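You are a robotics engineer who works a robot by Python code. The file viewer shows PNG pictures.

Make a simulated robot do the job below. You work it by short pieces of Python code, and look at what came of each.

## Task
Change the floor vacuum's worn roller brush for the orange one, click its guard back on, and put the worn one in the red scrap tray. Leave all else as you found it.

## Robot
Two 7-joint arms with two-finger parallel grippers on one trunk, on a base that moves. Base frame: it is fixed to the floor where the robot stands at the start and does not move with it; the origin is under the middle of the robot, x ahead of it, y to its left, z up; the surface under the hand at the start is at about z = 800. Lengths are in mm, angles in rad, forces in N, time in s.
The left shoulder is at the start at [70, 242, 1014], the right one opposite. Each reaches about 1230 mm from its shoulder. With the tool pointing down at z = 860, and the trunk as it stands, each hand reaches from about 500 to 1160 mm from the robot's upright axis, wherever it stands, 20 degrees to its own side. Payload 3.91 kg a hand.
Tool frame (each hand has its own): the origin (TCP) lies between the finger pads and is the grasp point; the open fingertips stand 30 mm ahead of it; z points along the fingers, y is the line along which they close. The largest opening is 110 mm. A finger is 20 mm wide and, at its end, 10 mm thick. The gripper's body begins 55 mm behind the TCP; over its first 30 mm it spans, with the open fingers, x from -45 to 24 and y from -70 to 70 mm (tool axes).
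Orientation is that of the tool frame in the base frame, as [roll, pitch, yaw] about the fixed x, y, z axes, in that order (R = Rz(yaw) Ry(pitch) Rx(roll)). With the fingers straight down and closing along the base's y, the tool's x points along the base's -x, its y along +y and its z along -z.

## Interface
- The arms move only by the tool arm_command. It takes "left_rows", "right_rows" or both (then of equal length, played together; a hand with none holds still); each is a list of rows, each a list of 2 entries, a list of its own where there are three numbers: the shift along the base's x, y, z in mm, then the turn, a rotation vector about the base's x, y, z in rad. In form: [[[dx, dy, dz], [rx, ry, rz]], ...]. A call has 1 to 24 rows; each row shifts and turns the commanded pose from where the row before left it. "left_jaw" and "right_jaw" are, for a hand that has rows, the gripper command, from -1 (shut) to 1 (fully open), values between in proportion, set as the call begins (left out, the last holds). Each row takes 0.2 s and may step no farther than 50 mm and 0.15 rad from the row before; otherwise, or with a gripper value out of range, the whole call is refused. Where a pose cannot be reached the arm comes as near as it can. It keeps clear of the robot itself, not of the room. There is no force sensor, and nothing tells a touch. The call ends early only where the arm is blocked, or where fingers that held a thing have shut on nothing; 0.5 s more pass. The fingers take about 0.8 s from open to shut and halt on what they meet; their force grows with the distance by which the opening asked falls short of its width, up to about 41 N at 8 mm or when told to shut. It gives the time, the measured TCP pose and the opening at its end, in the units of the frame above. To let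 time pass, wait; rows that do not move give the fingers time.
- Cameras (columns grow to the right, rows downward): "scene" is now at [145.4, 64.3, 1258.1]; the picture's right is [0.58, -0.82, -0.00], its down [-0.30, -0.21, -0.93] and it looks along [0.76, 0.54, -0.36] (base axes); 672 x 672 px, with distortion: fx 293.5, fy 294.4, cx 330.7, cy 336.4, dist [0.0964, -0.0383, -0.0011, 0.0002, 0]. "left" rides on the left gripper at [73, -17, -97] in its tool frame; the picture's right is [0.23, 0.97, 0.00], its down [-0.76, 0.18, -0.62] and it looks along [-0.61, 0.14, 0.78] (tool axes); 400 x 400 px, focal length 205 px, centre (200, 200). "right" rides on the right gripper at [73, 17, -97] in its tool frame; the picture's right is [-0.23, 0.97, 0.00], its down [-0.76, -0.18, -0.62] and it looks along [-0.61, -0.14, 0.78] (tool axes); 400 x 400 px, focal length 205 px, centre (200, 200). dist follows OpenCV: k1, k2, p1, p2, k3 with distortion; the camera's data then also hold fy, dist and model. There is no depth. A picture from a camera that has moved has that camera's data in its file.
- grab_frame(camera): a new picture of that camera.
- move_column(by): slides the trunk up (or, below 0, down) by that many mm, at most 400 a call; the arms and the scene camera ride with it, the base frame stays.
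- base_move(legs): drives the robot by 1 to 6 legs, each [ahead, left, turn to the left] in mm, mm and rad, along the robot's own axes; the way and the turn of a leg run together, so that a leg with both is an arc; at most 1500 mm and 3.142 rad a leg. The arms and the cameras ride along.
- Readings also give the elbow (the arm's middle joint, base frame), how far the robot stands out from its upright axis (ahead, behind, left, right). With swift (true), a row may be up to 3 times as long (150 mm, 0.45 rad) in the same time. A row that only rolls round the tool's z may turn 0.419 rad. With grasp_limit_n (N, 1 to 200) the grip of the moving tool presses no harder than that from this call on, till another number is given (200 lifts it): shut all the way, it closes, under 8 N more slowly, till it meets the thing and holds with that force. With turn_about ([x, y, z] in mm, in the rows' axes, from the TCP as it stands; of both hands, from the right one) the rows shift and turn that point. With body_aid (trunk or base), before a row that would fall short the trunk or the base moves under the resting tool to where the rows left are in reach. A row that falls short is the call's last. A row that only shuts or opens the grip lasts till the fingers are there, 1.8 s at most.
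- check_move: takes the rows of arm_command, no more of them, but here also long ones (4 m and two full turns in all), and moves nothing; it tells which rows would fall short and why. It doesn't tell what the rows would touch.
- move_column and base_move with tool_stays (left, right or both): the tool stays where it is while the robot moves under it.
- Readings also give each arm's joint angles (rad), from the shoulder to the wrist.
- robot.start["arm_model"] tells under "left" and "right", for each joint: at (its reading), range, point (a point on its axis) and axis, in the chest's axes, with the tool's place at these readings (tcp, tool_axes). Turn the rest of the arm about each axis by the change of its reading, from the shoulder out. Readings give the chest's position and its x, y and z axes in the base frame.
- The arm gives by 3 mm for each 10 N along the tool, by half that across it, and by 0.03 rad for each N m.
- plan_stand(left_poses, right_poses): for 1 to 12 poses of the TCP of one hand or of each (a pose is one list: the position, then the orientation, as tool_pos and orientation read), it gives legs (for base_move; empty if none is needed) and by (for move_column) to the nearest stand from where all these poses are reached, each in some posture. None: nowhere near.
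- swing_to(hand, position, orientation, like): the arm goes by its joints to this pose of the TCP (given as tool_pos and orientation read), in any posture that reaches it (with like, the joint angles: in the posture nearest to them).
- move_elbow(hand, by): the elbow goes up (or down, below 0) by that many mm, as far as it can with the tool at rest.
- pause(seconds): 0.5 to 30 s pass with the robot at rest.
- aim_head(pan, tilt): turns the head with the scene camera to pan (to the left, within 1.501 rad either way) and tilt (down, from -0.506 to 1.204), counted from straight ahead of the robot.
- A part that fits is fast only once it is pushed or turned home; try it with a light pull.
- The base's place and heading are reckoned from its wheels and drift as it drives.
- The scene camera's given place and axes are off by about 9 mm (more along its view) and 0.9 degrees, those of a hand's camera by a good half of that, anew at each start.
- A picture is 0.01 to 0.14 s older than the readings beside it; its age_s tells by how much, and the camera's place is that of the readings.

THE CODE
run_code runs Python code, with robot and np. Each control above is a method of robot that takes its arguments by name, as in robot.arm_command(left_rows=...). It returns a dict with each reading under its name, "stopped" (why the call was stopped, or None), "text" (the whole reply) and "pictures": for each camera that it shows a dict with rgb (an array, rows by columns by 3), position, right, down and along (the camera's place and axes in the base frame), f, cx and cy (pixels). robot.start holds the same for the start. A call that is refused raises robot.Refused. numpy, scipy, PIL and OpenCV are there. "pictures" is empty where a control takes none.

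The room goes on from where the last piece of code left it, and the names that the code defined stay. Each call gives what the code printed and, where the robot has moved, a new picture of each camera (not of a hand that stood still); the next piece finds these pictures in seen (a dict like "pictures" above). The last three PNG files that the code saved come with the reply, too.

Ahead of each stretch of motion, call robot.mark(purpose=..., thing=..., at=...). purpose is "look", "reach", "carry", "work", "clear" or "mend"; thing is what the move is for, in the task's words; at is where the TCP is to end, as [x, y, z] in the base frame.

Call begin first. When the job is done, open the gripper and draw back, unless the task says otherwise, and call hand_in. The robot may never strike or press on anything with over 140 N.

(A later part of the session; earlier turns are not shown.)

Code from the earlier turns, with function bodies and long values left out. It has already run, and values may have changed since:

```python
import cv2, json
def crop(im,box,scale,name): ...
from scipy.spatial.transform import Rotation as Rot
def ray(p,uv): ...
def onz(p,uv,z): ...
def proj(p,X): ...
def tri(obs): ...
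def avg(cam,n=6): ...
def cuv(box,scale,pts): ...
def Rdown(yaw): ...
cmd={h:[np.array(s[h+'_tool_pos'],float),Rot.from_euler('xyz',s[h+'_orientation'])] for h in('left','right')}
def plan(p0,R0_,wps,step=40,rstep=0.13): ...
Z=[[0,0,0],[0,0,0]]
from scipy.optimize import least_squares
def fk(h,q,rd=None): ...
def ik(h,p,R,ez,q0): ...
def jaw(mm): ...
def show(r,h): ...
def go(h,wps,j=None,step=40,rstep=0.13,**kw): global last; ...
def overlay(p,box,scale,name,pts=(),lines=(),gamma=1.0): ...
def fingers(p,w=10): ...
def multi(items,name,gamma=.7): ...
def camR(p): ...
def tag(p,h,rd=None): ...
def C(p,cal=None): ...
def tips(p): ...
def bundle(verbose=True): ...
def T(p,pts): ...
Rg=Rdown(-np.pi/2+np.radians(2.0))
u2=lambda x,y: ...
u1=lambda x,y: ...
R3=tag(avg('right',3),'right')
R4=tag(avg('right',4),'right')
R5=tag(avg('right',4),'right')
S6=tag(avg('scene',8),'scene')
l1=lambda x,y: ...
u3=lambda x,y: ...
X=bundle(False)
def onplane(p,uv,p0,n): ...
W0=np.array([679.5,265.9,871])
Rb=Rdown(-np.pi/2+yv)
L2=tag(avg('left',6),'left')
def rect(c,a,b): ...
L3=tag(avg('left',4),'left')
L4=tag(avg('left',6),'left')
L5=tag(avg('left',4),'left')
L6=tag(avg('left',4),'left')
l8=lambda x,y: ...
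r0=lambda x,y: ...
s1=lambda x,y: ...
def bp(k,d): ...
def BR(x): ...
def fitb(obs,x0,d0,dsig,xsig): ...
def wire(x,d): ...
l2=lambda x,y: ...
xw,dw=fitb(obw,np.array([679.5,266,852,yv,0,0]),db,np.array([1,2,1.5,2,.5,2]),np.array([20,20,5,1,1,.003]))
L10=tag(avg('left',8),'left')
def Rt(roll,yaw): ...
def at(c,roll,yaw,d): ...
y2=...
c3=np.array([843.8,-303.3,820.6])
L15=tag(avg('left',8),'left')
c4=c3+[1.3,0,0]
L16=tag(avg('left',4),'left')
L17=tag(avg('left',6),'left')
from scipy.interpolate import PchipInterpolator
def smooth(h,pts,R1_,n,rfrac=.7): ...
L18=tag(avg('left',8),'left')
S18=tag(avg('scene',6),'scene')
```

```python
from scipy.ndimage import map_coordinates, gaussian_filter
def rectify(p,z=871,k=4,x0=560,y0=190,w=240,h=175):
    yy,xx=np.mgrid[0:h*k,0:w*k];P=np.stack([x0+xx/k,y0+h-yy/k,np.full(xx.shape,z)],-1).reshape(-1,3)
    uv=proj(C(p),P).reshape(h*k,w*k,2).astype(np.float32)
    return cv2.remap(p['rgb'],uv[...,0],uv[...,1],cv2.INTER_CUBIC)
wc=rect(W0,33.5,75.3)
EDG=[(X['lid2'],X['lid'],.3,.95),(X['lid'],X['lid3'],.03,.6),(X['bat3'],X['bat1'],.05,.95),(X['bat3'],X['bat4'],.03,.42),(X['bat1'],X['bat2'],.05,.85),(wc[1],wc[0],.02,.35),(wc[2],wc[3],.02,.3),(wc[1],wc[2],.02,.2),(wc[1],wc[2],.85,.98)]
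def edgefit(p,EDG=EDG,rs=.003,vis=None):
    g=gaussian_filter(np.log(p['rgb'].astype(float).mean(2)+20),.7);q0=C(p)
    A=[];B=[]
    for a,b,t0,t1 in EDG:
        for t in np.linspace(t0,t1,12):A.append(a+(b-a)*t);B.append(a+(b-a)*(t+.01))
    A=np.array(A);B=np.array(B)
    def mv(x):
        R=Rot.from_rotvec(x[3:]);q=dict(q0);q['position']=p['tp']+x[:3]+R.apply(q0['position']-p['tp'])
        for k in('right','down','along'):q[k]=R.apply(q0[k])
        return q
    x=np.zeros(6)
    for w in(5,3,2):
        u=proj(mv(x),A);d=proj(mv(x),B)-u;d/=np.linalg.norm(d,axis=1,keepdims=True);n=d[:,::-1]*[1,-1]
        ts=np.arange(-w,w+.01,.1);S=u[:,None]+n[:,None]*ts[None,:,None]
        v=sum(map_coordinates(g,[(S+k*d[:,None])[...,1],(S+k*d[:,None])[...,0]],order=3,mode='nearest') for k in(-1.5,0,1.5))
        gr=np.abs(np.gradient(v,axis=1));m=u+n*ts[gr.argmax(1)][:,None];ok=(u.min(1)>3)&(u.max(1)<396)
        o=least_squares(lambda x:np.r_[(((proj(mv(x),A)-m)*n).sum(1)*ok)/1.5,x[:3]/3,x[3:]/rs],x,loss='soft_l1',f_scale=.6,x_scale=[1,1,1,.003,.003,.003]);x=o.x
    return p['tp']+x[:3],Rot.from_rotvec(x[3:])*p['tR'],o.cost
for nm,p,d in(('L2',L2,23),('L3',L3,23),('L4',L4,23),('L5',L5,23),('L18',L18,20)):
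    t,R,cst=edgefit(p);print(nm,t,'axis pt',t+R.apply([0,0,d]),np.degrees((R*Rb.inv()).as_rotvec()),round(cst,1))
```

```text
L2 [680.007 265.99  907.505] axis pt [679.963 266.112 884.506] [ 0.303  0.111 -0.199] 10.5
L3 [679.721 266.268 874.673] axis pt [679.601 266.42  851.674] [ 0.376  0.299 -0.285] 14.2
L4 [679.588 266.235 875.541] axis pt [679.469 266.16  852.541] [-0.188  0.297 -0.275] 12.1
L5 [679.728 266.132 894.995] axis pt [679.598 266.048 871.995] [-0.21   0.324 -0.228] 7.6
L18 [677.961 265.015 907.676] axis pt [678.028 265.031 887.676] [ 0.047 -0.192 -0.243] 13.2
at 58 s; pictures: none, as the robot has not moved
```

```python
r=go('left',[((680.7,267.0,900.5),Rb)],step=3)
p=tag(avg('left',5),'left');t,R,cst=edgefit(p);a=t+R.apply([0,0,20]);print(a,np.degrees((R*Rb.inv()).as_rotvec()))
e=np.array([679.5,266.2])-a[:2];print(e)
if np.abs(e).max()<1.3:
    xy=cmd['left'][0][:2]+.7*e
    r=go('left',[((*xy,899.5),Rb),((*xy,891),Rb)],step=3)
L19=tag(avg('left',5),'left');t,R,cst=edgefit(L19);print(t,t+R.apply([0,0,20]),np.degrees((R*Rb.inv()).as_rotvec()))
S19=tag(avg('scene',6),'scene')
multi([(L19,(100,0,330,250),3),(L5,(100,0,330,250),3)],'a.png',gamma=.8)
multi([(S19,(150,300,290,370),9)],'c.png',gamma=.8)
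```

```text
left pos [677.4, 265.7, 901.5] cmd [680.7 267.  900.5] roterr [ 0.001 -0.005 -0.001] open 36.9 stopped None q [1.562, 0.997, -1.389, 2.049, 1.635, -1.721, -0.48] elbow [391.3, 675.4, 1017.1] t 59.2
[679.012 266.699 881.352] [ 0.02  -0.261 -0.258]
[ 0.488 -0.499]
left pos [679.0, 265.8, 894.1] cmd [681.042 266.651 891.   ] roterr [ 0.002 -0.001  0.001] open 36.9 stopped None q [1.55, 0.997, -1.395, 2.047, 1.625, -1.714, -0.48] elbow [393.1, 674.9, 1017.4] t 60.3
[679.502 266.394 892.817] [679.534 266.428 872.817] [ 0.097 -0.091 -0.143]
at 60 s; pictures: scene, left, a.png, c.png
```

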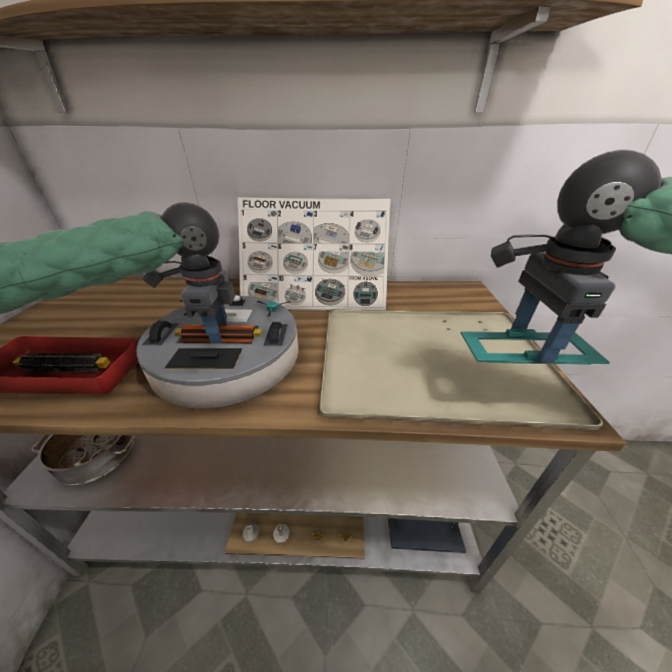

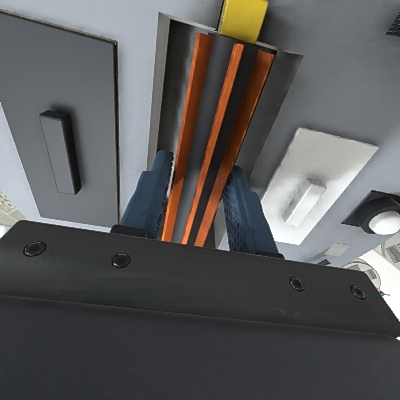

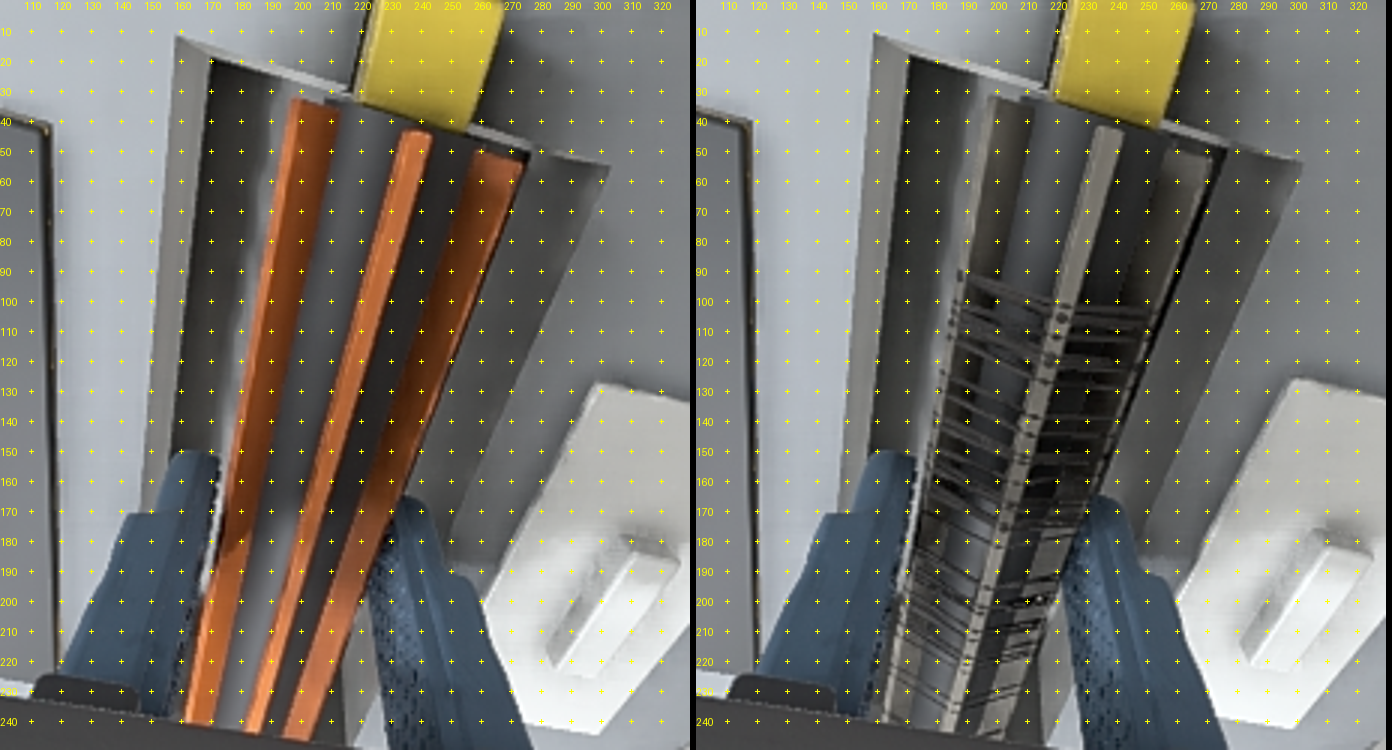

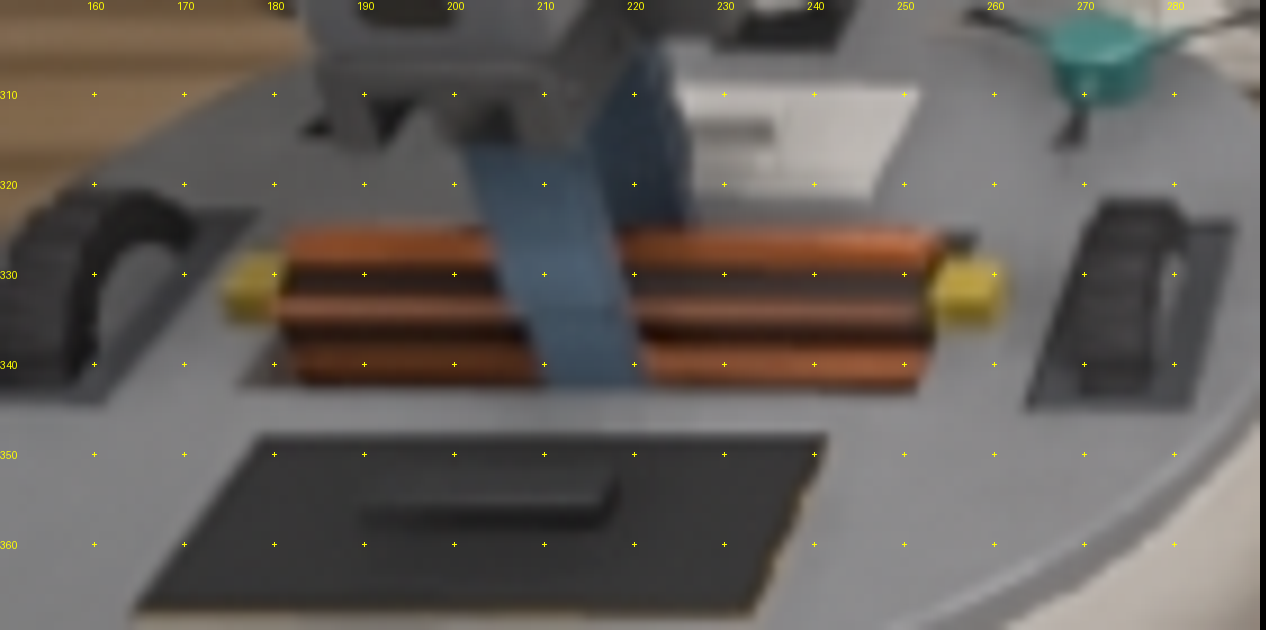

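```python
robot.mark(purpose='work',thing='orange roller brush',at=[679.6,266.2,872.5])
xy=np.array([680.8,266.5])
r=go('left',[((*xy,873),Rb,6),((*xy,863.5),Rb,2.5)])
L20=tag(avg('left',5),'left');t,R,cst=edgefit(L20);print(t,t+R.apply([0,0,20]),np.degrees((R*Rb.inv()).as_rotvec()))
S20=tag(avg('scene',6),'scene')
multi([(L20,(100,0,330,250),3),(L4,(100,0,330,250),3)],'a.png',gamma=.8)
multi([(S20,(150,300,290,370),9)],'c.png',gamma=.8)
```

```text
left pos [678.6, 265.4, 870.9] cmd [680.8 266.5 863.5] roterr [ 0.001 -0.006 -0.   ] open 36.9 stopped None q [1.52, 1.0, -1.401, 2.053, 1.593, -1.689, -0.483] elbow [390.9, 679.1, 1002.4] t 62.1
[679.043 266.896 872.271] [679.16  266.914 852.271] [ 0.051 -0.334 -0.261]
at 62 s; pictures: scene, left, a.png, c.png
```

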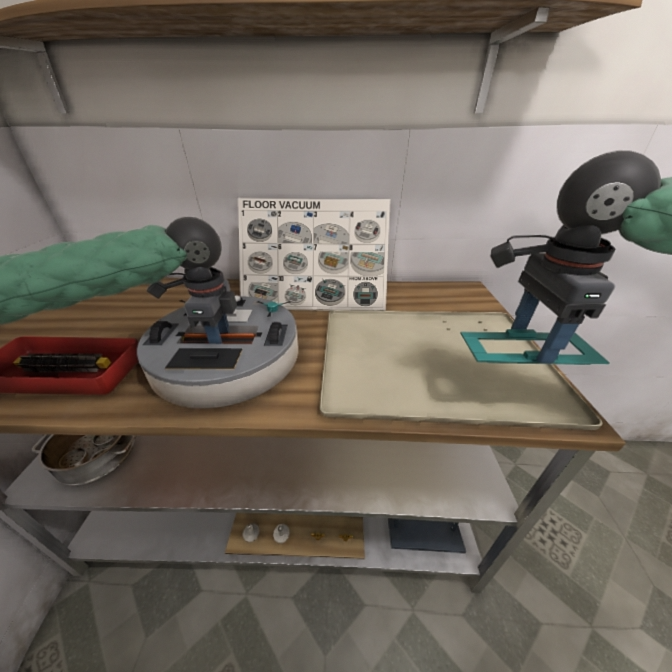

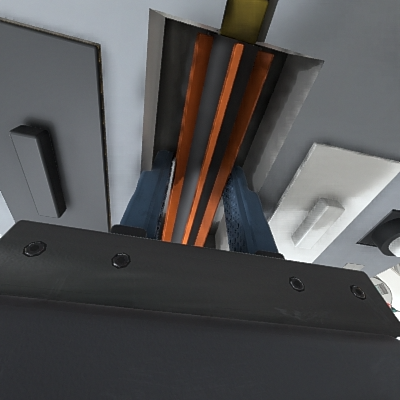

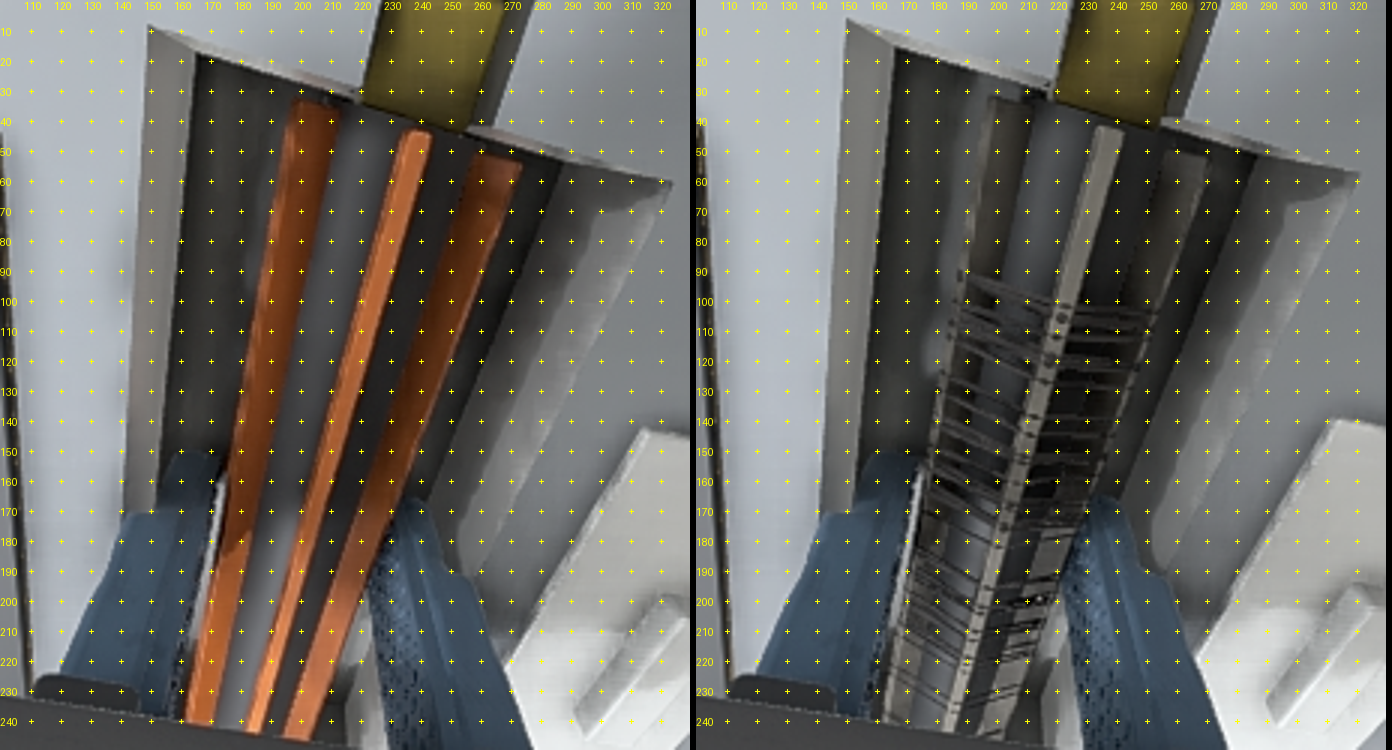

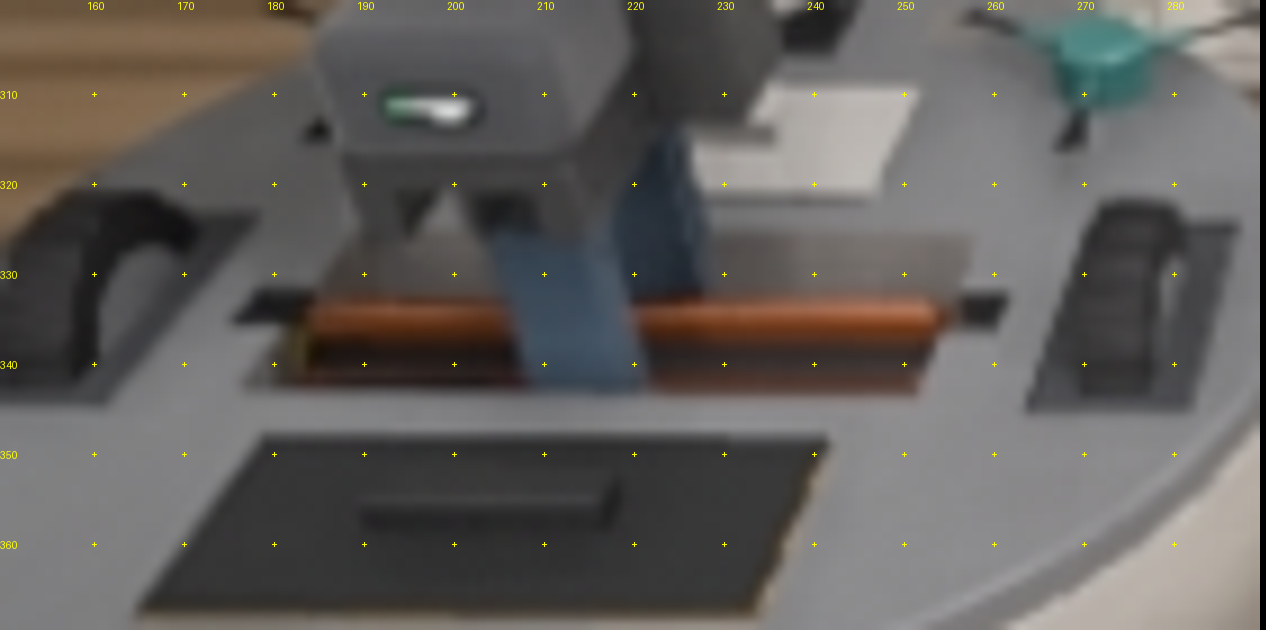

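```python
r=go('left',[((*xy,874.5),Rb,3.7)])
L21=tag(avg('left',5),'left');t,R,cst=edgefit(L21);print(t,t+R.apply([0,0,20]),np.degrees((R*Rb.inv()).as_rotvec()))
multi([(L21,(100,0,330,250),3),(L20,(100,0,330,250),3)],'a.png',gamma=.8)
```

```text
left pos [678.9, 265.4, 876.2] cmd [680.8 266.5 874.5] roterr [ 0.001 -0.006 -0.   ] open 36.9 stopped None q [1.524, 1.0, -1.396, 2.054, 1.6, -1.696, -0.48] elbow [391.8, 677.7, 1002.1] t 63.1
[679.091 266.413 875.991] [679.14  266.466 855.991] [ 0.152 -0.141 -0.28 ]
at 63 s; pictures: scene, left, a.png
```

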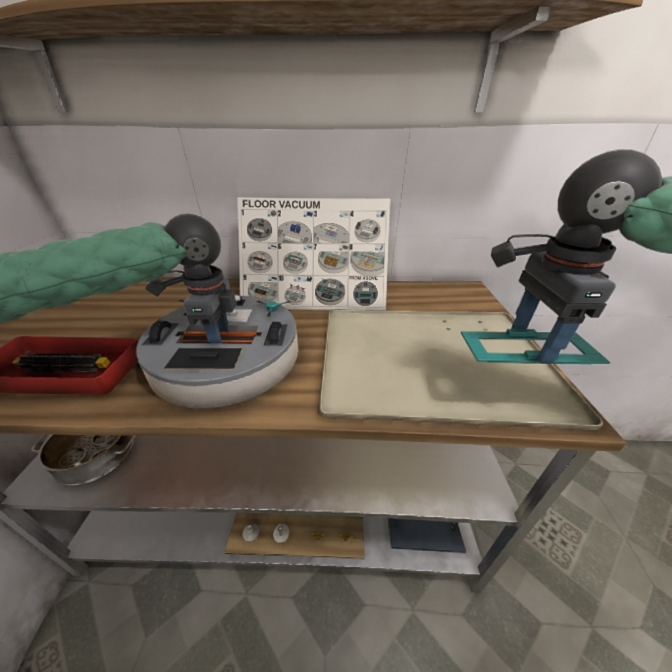

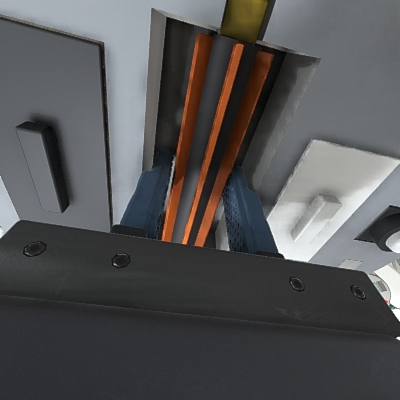

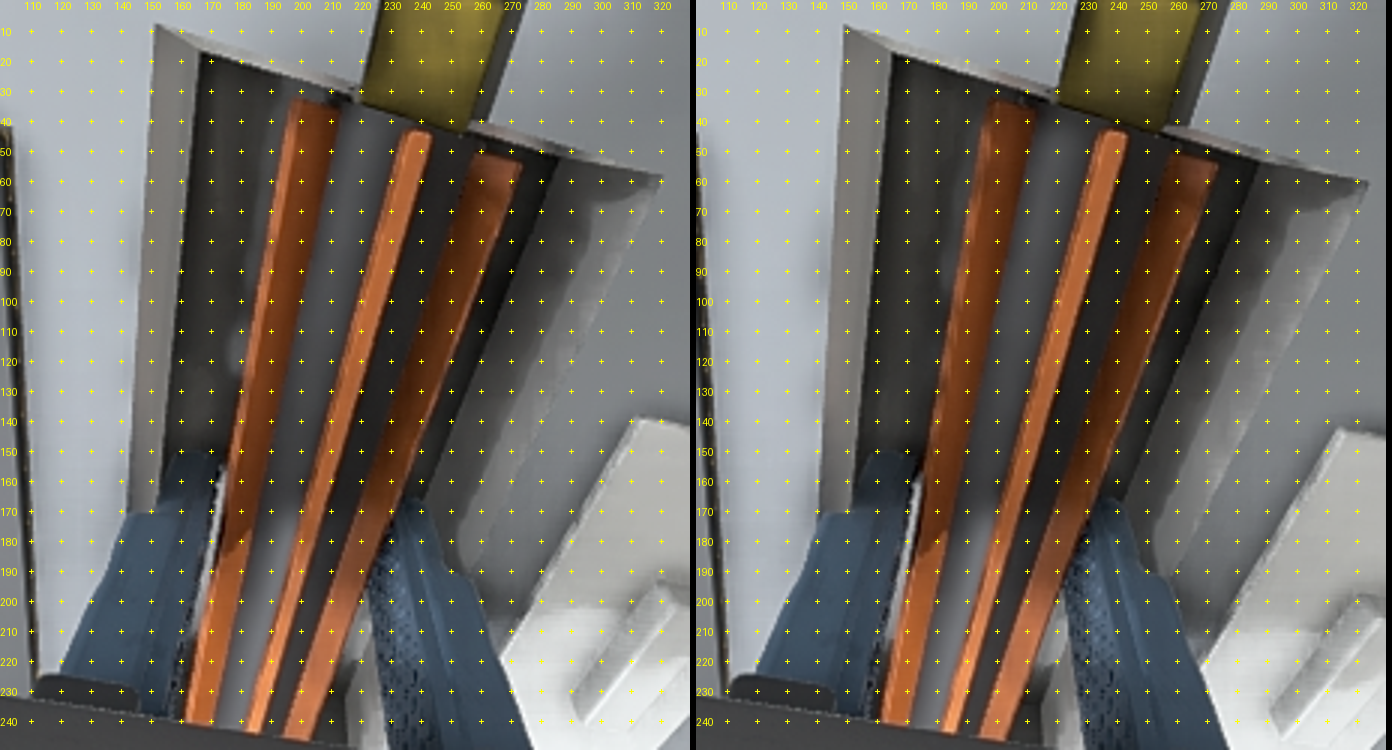

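```python
def flow(a,b,pts,w=9):
    ga=cv2.cvtColor(a['rgb'],cv2.COLOR_RGB2GRAY);gb=cv2.cvtColor(b['rgb'],cv2.COLOR_RGB2GRAY)
    out=[]
    for x,y in pts:
        A=cv2.resize(ga[y-w:y+w+1,x-w:x+w+1],None,fx=10,fy=10,interpolation=cv2.INTER_CUBIC)
        B=cv2.resize(gb[y-w-4:y+w+5,x-w-4:x+w+5],None,fx=10,fy=10,interpolation=cv2.INTER_CUBIC)
        m=cv2.matchTemplate(B,A,cv2.TM_CCOEFF_NORMED);_,v,_,l=cv2.minMaxLoc(m);out.append(((l[0]-40)/10,(l[1]-40)/10,round(v,2)))
    return out
print('brush',flow(L3,L4,[(237,52),(190,100),(248,108),(221,108),(205,170),(190,222)],7))
print('vac',flow(L3,L4,[(103,42),(319,58),(312,141),(20,125),(62,208),(165,16)],7))
print('brush15/16',flow(L15,L16,[(240,48),(202,38),(271,56)],7),'tray',flow(L15,L16,[(177,105),(161,215),(316,258)],7))
for p in (L2,L3,L4,L5,L19,L20,L21):
    t,R,c_=edgefit(p,rs=.03);print(t,np.degrees((R*Rb.inv()).as_rotvec()),round(c_,1))
multi([(L3,(140,0,330,130),4),(L4,(140,0,330,130),4)],'a.png',gamma=.6)
multi([(L4,(185,15,285,75),7),(L20,(185,15,285,75),7)],'b.png',gamma=.5)
multi([(L20,(120,140,185,215),9),(L20,(220,150,290,225),9)],'c.png',gamma=.6)
```

```text
brush [(1.1, -0.8, 0.99), (0.9, -1.0, 0.84), (0.8, -0.4, 0.82), (0.9, -0.6, 0.96), (0.7, -0.9, 0.93), (0.5, -0.8, 0.97)]
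vac [(0.7, 0.1, 0.99), (0.0, 0.0, 0.99), (0.0, -0.6, 0.98), (1.7, -0.4, 0.99), (1.2, -1.2, 1.0), (0.5, -0.5, 0.99)]
brush15/16 [(-2.5, -0.4, 0.96), (-2.7, -0.3, 0.97), (-0.3, 0.4, 0.82)] tray [(-1.4, -4.0, 0.89), (-4.0, -2.6, -0.2), (-2.0, -0.3, 0.98)]
[680.424 265.555 907.597] [ 1.053  0.557 -0.261] 10.0
[679.758 266.24  874.462] [ 0.978  0.398 -0.293] 13.0
[679.691 266.212 875.444] [ 0.496  0.51  -0.322] 11.0
[679.744 266.043 894.933] [-0.027  0.375 -0.267] 7.1
[679.467 266.231 892.592] [ 0.534 -0.123 -0.163] 9.4
[679.132 266.926 872.273] [ 0.602 -0.101 -0.325] 11.1
[679.18  266.444 875.912] [ 0.879  0.116 -0.343] 11.0
at 63 s; pictures: a.png, b.png, c.png
```

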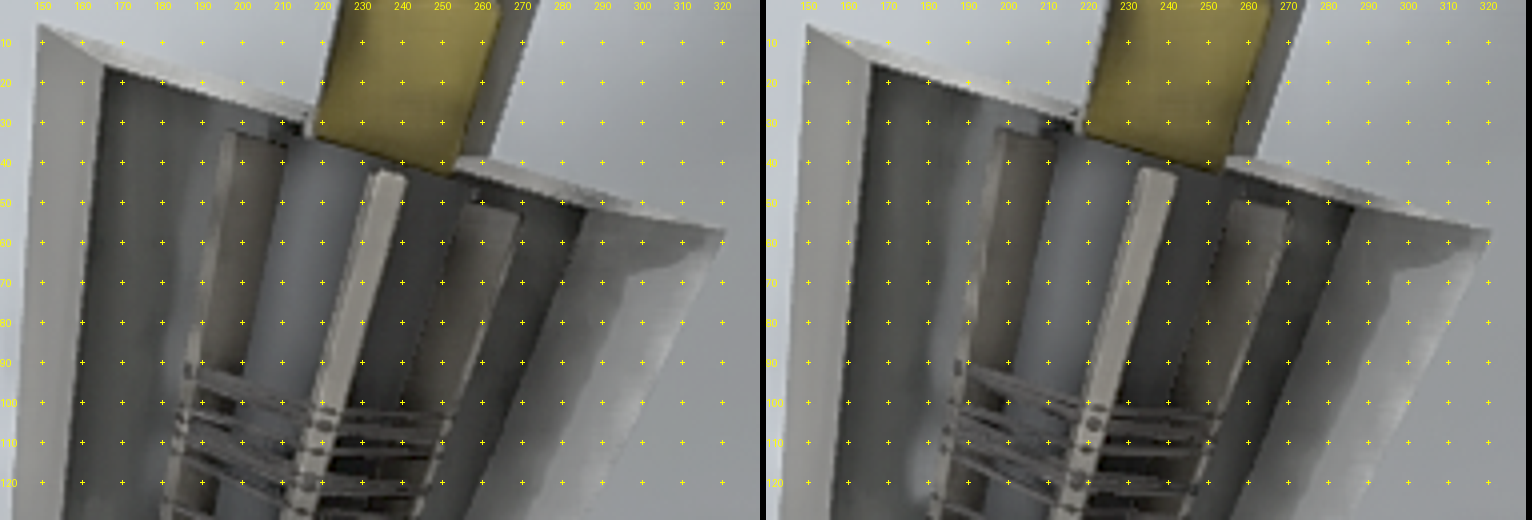

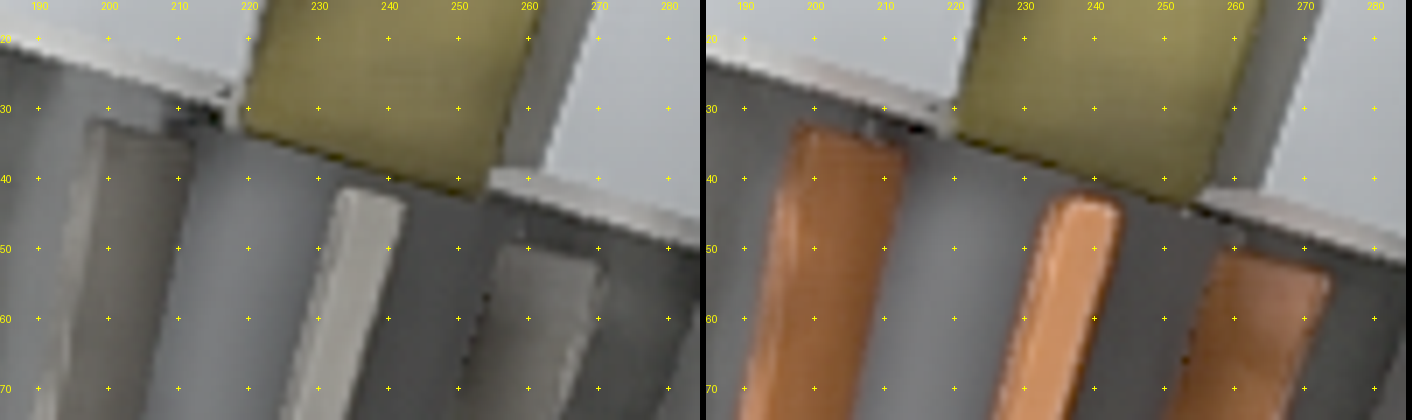

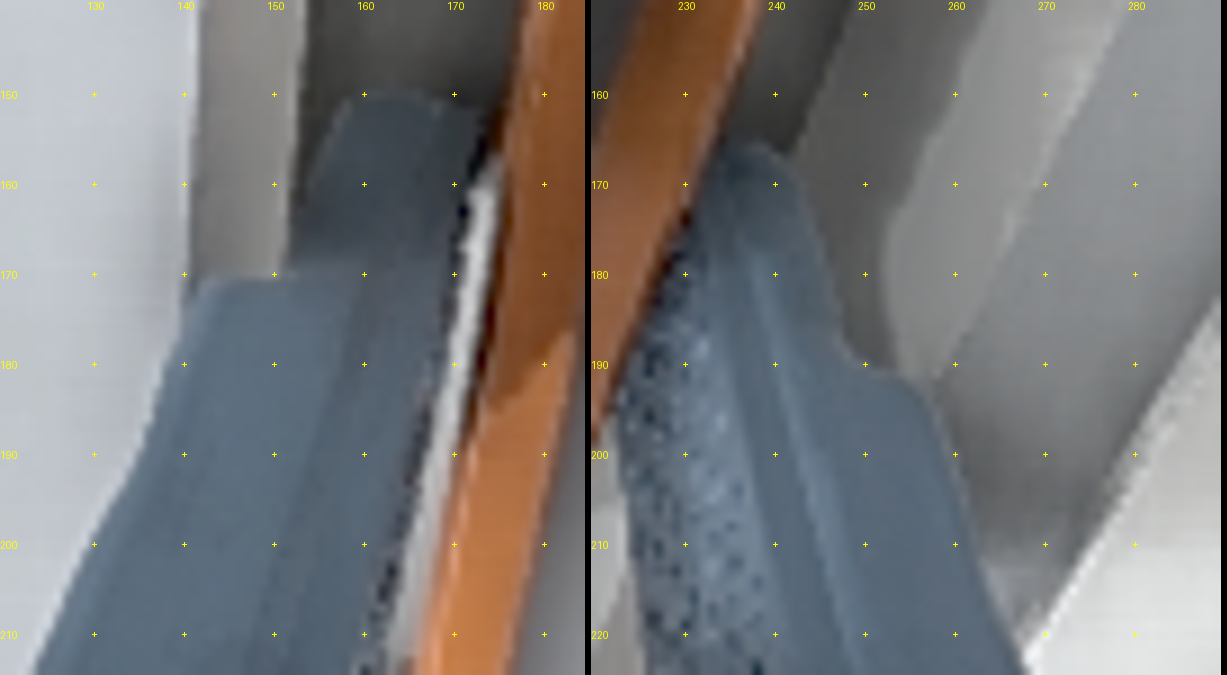

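```python
robot.mark(purpose='work',thing='orange roller brush',at=[679.6,266.2,876])
r=go('left',[((*xy,874.5),Rb)],j=jaw(40.2))
p=tag(avg('left',4),'left');L22=p;print(edgefit(p)[0])
r=go('left',[((*xy,874.5),Rb)],j=-1,grasp_limit_n=30)
L23=tag(avg('left',4),'left');print(edgefit(L23)[0])
r=go('left',[((*xy,879),Rb,5),((*xy,904),Rb,8.5)])
L24=tag(avg('left',5),'left');t,R,cst=edgefit(L24);print(t,t+R.apply([0,0,23.5]),np.degrees((R*Rb.inv()).as_rotvec()))
multi([(L23,(140,0,330,250),3),(L24,(140,0,330,250),3)],'a.png',gamma=.7)
multi([(L4,(185,15,285,75),7),(L23,(185,15,285,75),7)],'b.png',gamma=.5)
```

```text
left pos [678.8, 265.1, 876.0] cmd [680.8 266.5 874.5] roterr [ 0.001 -0.004 -0.   ] open 39.9 stopped None q [1.524, 0.998, -1.396, 2.054, 1.6, -1.698, -0.48] elbow [391.8, 677.7, 1002.1] t 63.8
[679.01  266.215 875.893]
left pos [678.8, 265.4, 875.9] cmd [680.8 266.5 874.5] roterr [ 0.003 -0.    -0.003] open 36.8 stopped None q [1.524, 1.0, -1.396, 2.054, 1.6, -1.698, -0.482] elbow [391.8, 677.7, 1002.1] t 64.5
[679.009 266.465 875.738]
left pos [680.6, 264.6, 905.6] cmd [680.8 266.5 904. ] roterr [ 0.004 -0.    -0.003] open 36.8 stopped None q [1.571, 0.991, -1.391, 2.042, 1.642, -1.728, -0.48] elbow [396.4, 676.6, 1021.3] t 65.9
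[680.471 265.699 905.755] [680.559 265.714 882.255] [ 0.037 -0.215 -0.231]
at 66 s; pictures: scene, left, a.png, b.png
```

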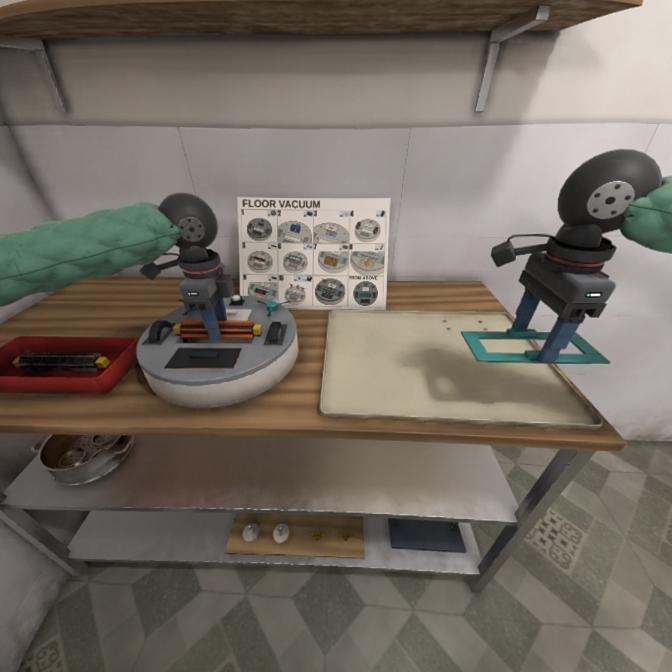

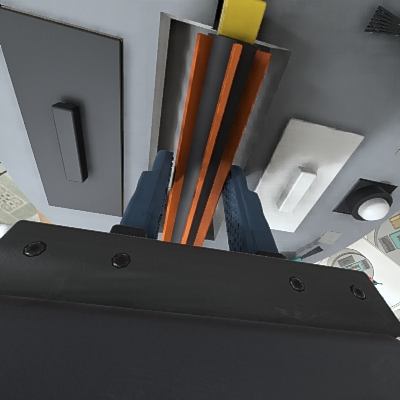

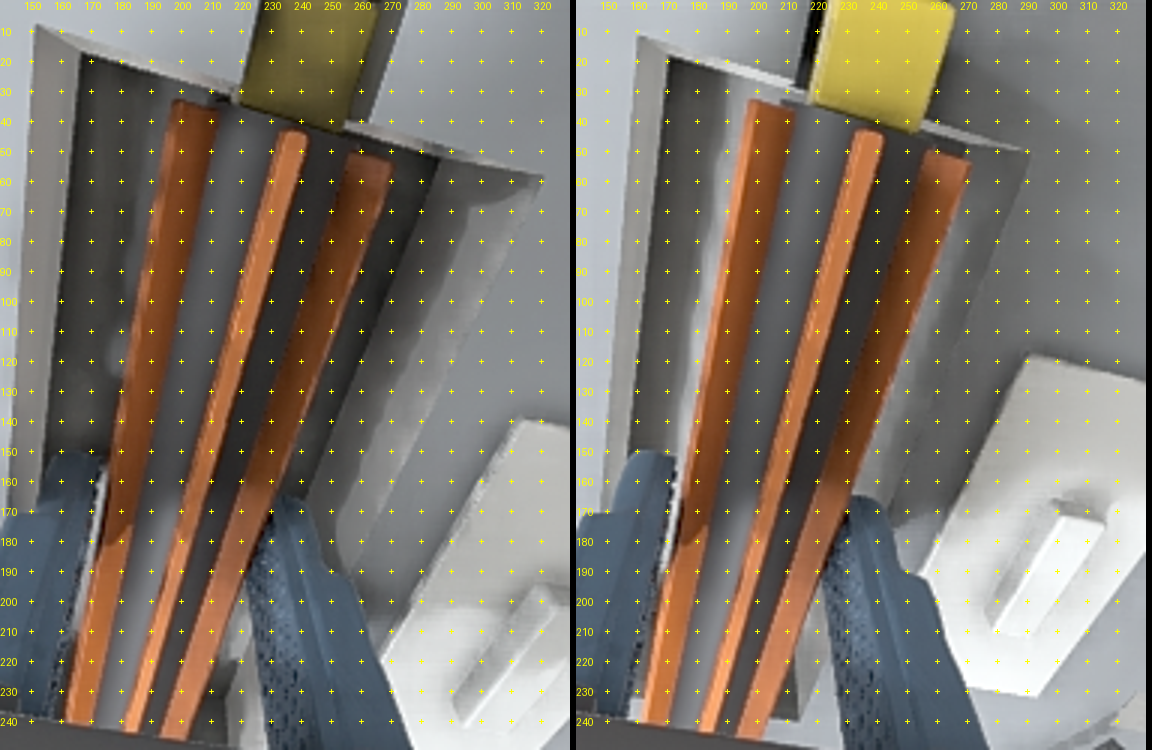

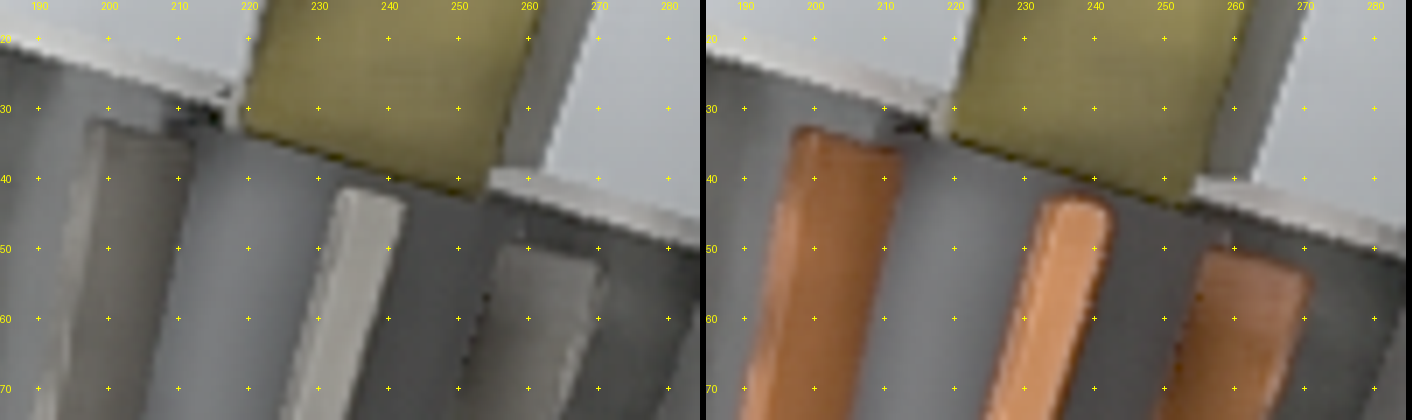

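```python
xy=np.array([679.8,267.0])
r=go('left',[((*xy,901.5),Rb)])
p=tag(avg('left',5),'left');t,R,cst=edgefit(p);a=t+R.apply([0,0,23.5]);e=np.array([679.4,266.5])-a[:2];print(a,e)
xy=xy+.7*e
r=go('left',[((*xy,900.5),Rb),((*xy,893),Rb,3)])
if r['left_tool_pos'][2]<898:
    r=go('left',[((*xy,875),Rb,6),((*xy,864),Rb,2.8)])
L25=tag(avg('left',5),'left');t,R,cst=edgefit(L25);print(t,t+R.apply([0,0,23.5]),np.degrees((R*Rb.inv()).as_rotvec()))
print(flow(L23,L25,[(237,48),(200,38),(267,55)],7))
multi([(L23,(140,0,330,250),3),(L25,(140,0,330,250),3)],'a.png',gamma=.7)
```

```text
left pos [678.4, 265.2, 903.7] cmd [679.8 267.  901.5] roterr [ 0.004 -0.    -0.001] open 36.8 stopped None q [1.567, 0.995, -1.391, 2.046, 1.641, -1.726, -0.48] elbow [393.8, 677.4, 1018.4] t 66.4
[679.322 266.417 879.522] [0.078 0.083]
left pos [679.2, 266.8, 893.9] cmd [679.855 267.058 893.   ] roterr [-0.003 -0.001  0.003] open 36.8 stopped None q [1.553, 0.998, -1.393, 2.047, 1.632, -1.714, -0.48] elbow [392.9, 675.8, 1015.7] t 67.6
left pos [678.7, 266.9, 875.3] cmd [679.855 267.058 864.   ] roterr [-0.003 -0.002  0.003] open 36.8 stopped None q [1.525, 1.004, -1.4, 2.053, 1.604, -1.693, -0.482] elbow [392.7, 678.9, 1003.3] t 69.2
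[678.21  267.075 875.437] [678.242 267.029 851.937] [-0.112 -0.076 -0.169]
[(0.0, 0.0, 0.99), (0.4, 0.1, 0.74), (0.5, 1.4, 0.9)]
at 69 s; pictures: scene, left, a.png
```

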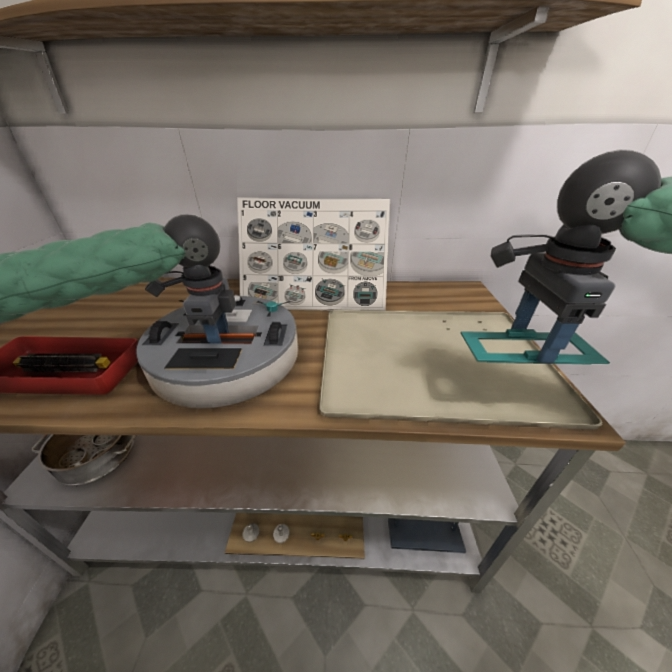

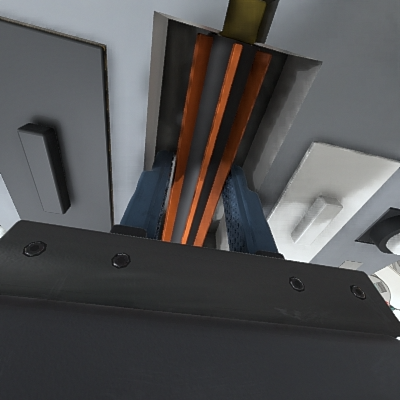

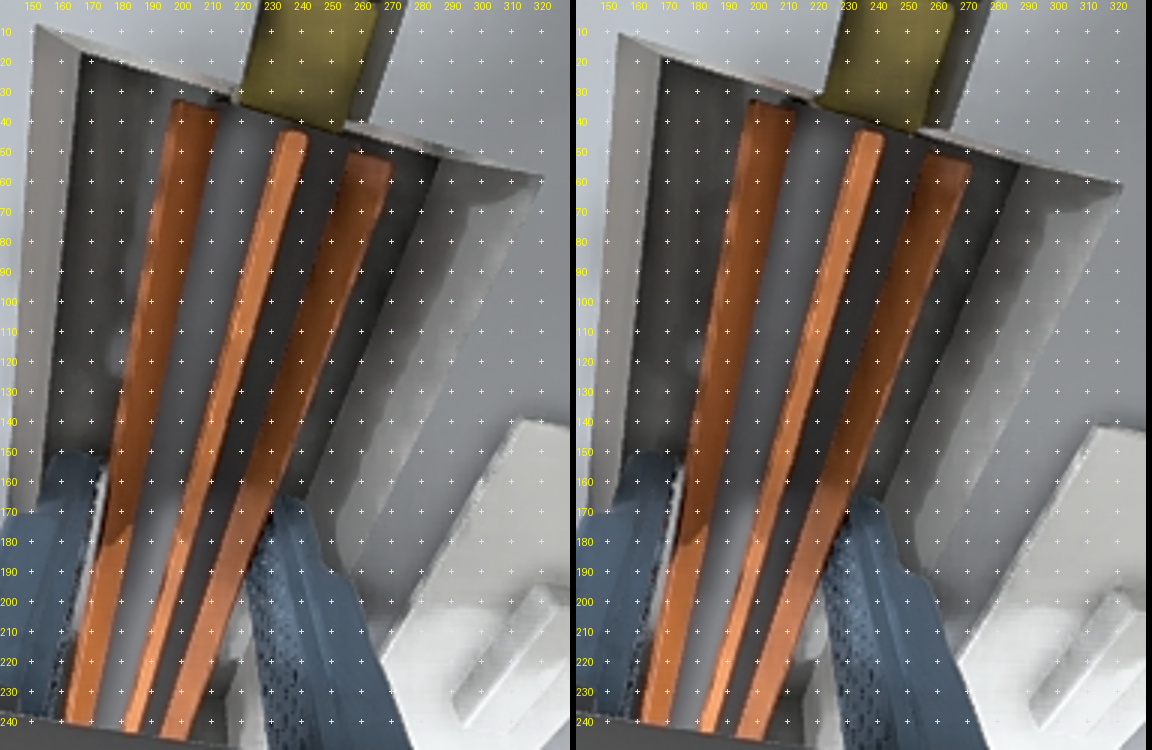

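```python
robot.mark(purpose='clear',thing='orange roller brush',at=[630,520,985])
r=go('left',[((*xy,874),Rb,5)])
r=go('left',[((*xy,874),Rb),((*xy,874),Rb),((*xy,874),Rb)],j=jaw(40.5))
print(r['left_opening'])
if r['left_opening']>39:
    r=go('left',[((*xy,880),Rb),((*xy,892),Rb),((*xy,915),Rb),((679,272,985),Rb)])
L26=tag(avg('left',6),'left');S26=tag(avg('scene',6),'scene')
overlay(C(L26),(130,0,290,230),5,'a.png',lines=wire(xw,dw),gamma=.8)
multi([(S26,(150,300,290,370),5),(S6,(150,300,290,370),5)],'b.png',gamma=.7)
```

```text
left pos [679.1, 266.9, 875.3] cmd [679.855 267.058 874.   ] roterr [-0.003  0.001  0.003] open 36.8 stopped None q [1.525, 1.0, -1.398, 2.053, 1.607, -1.698, -0.482] elbow [391.1, 677.2, 1003.4] t 69.9
left pos [678.2, 266.1, 875.5] cmd [679.855 267.058 874.   ] roterr [-0.003  0.     0.001] open 40.8 stopped None q [1.527, 1.0, -1.398, 2.053, 1.607, -1.698, -0.48] elbow [391.1, 677.2, 1003.4] t 70.7
40.8
left pos [676.8, 272.2, 986.2] cmd [679. 272. 985.] roterr [-0.003  0.     0.001] open 40.8 stopped None q [1.658, 0.981, -1.332, 2.005, 1.745, -1.826, -0.482] elbow [399.7, 673.2, 1046.6] t 72.3
at 72 s; pictures: scene, left, a.png, b.png
```

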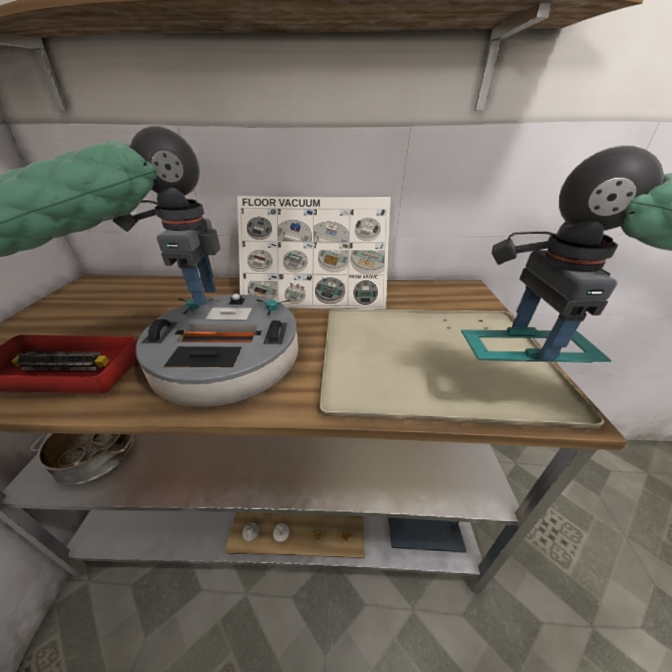

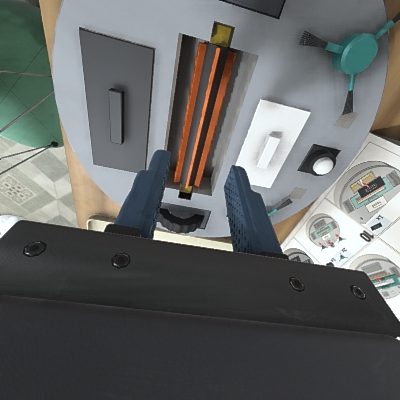

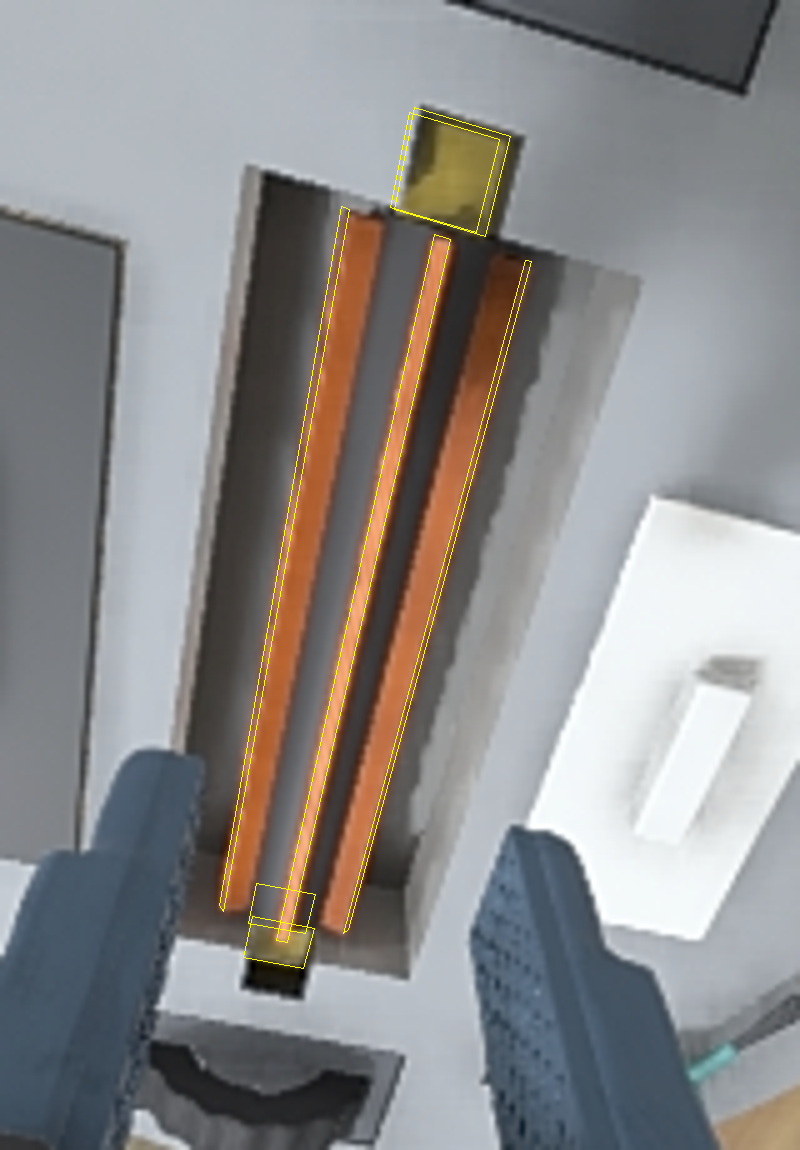

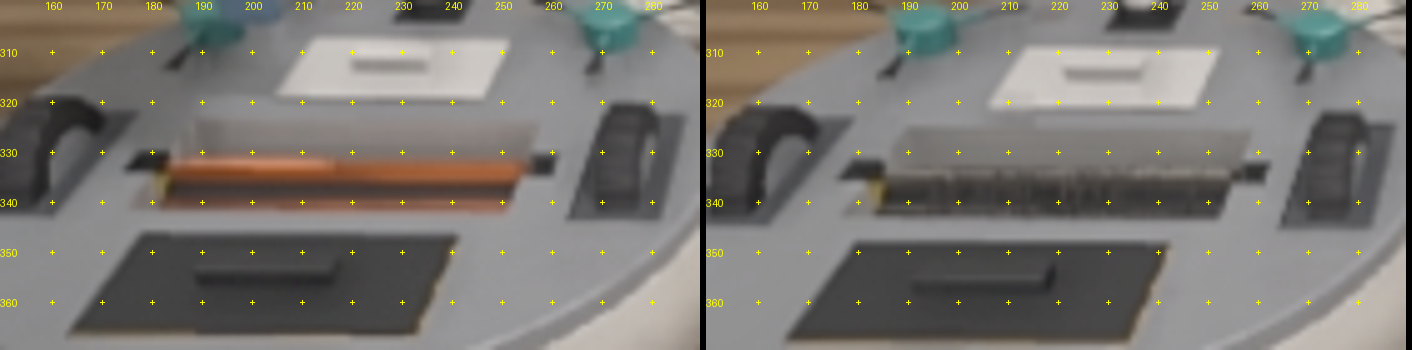

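```python
robot.mark(purpose='carry',thing='brush guard back onto the floor vacuum',at=[680.2,265.2,905])
lr,lp,lR=plan(*cmd['left'],smooth('left',[(660,400,985),(635,530,985)],Rb,11))
rr,rp,rR=plan(*cmd['right'],smooth('right',[(630,-20,972),(672,215,965),(680.2,265.2,942),(680.2,265.2,917)],Rg,20))
last=robot.arm_command(left_rows=lr+[Z]*(len(rr)-len(lr)),right_rows=rr,left_jaw=1)
cmd['left']=[lp,lR];cmd['right']=[rp,rR];show(last,'left');show(last,'right')
R7=tag(avg('right',6),'right');S27=tag(avg('scene',6),'scene')
EDR=[(X['lid2'],X['lid'],.1,.95),(X['lid'],X['lid3'],.03,.42),(X['bat3'],X['bat1'],.05,.95),(X['bat3'],X['bat4'],.03,.35),(X['bat1'],X['bat2'],.05,.9),(X['lid2'],X['lid2']+X['lid3']-X['lid'],.05,.8)]
for nm,p in(('R3',R3),('R4',R4),('R5',R5),('R7',R7)):
    t,R,cst=edgefit(p,EDR);print(nm,t,'tip',t+R.apply([0,0,32]),np.degrees((R*Rg.inv()).as_rotvec()),round(cst,1))
GP=[(131,64),(207,43),(196,242),(238,236),(235,141),(157,160)]
print('in hand R4->R5',flow(R4,R5,GP,6));print('R5->R7',flow(R5,R7,GP,6))
multi([(R5,(10,0,360,280),2),(R7,(10,0,360,280),2)],'a.png',gamma=.7)
```

```text
left pos [633.7, 531.5, 985.3] cmd [635. 530. 985.] roterr [ 0.    -0.006 -0.   ] open 110.2 stopped None q [1.618, 1.37, -1.285, 1.955, 1.696, -1.868, -0.93] elbow [211.0, 764.1, 1029.0] t 77.2
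right pos [678.2, 268.5, 918.9] cmd [680.2 265.2 917. ] roterr [ 0.    -0.003 -0.005] open 69.7 stopped None q [1.77, 0.052, -1.6, 1.567, -1.382, 1.548, -0.093] elbow [605.7, -236.1, 1116.7] t 77.2
R3 [680.904 265.193 903.698] tip [681.025 265.141 871.698] [-0.093 -0.215  0.065] 4.0
R4 [680.401 265.204 903.329] tip [680.562 265.15  871.33 ] [-0.098 -0.288  0.034] 4.0
R5 [680.95  265.972 920.433] tip [681.311 265.786 888.436] [-0.331 -0.647 -0.363] 3.9
R7 [679.654 267.628 917.659] tip [679.819 267.537 885.66 ] [-0.162 -0.296 -0.372] 3.0
in hand R4->R5 [(1.6, 0.2, 0.99), (0.2, 0.2, 1.0), (-0.1, -1.5, 0.98), (-0.2, -1.5, 1.0), (-0.6, -1.1, 0.98), (0.3, -1.2, 0.8)]
R5->R7 [(-0.1, -0.1, 0.97), (-0.1, 0.3, 0.99), (0.2, -0.2, 0.99), (-0.1, 0.0, 0.99), (0.0, 0.2, 0.99), (-0.2, 0.1, 0.99)]
at 77 s; pictures: scene, right, left, a.png
```

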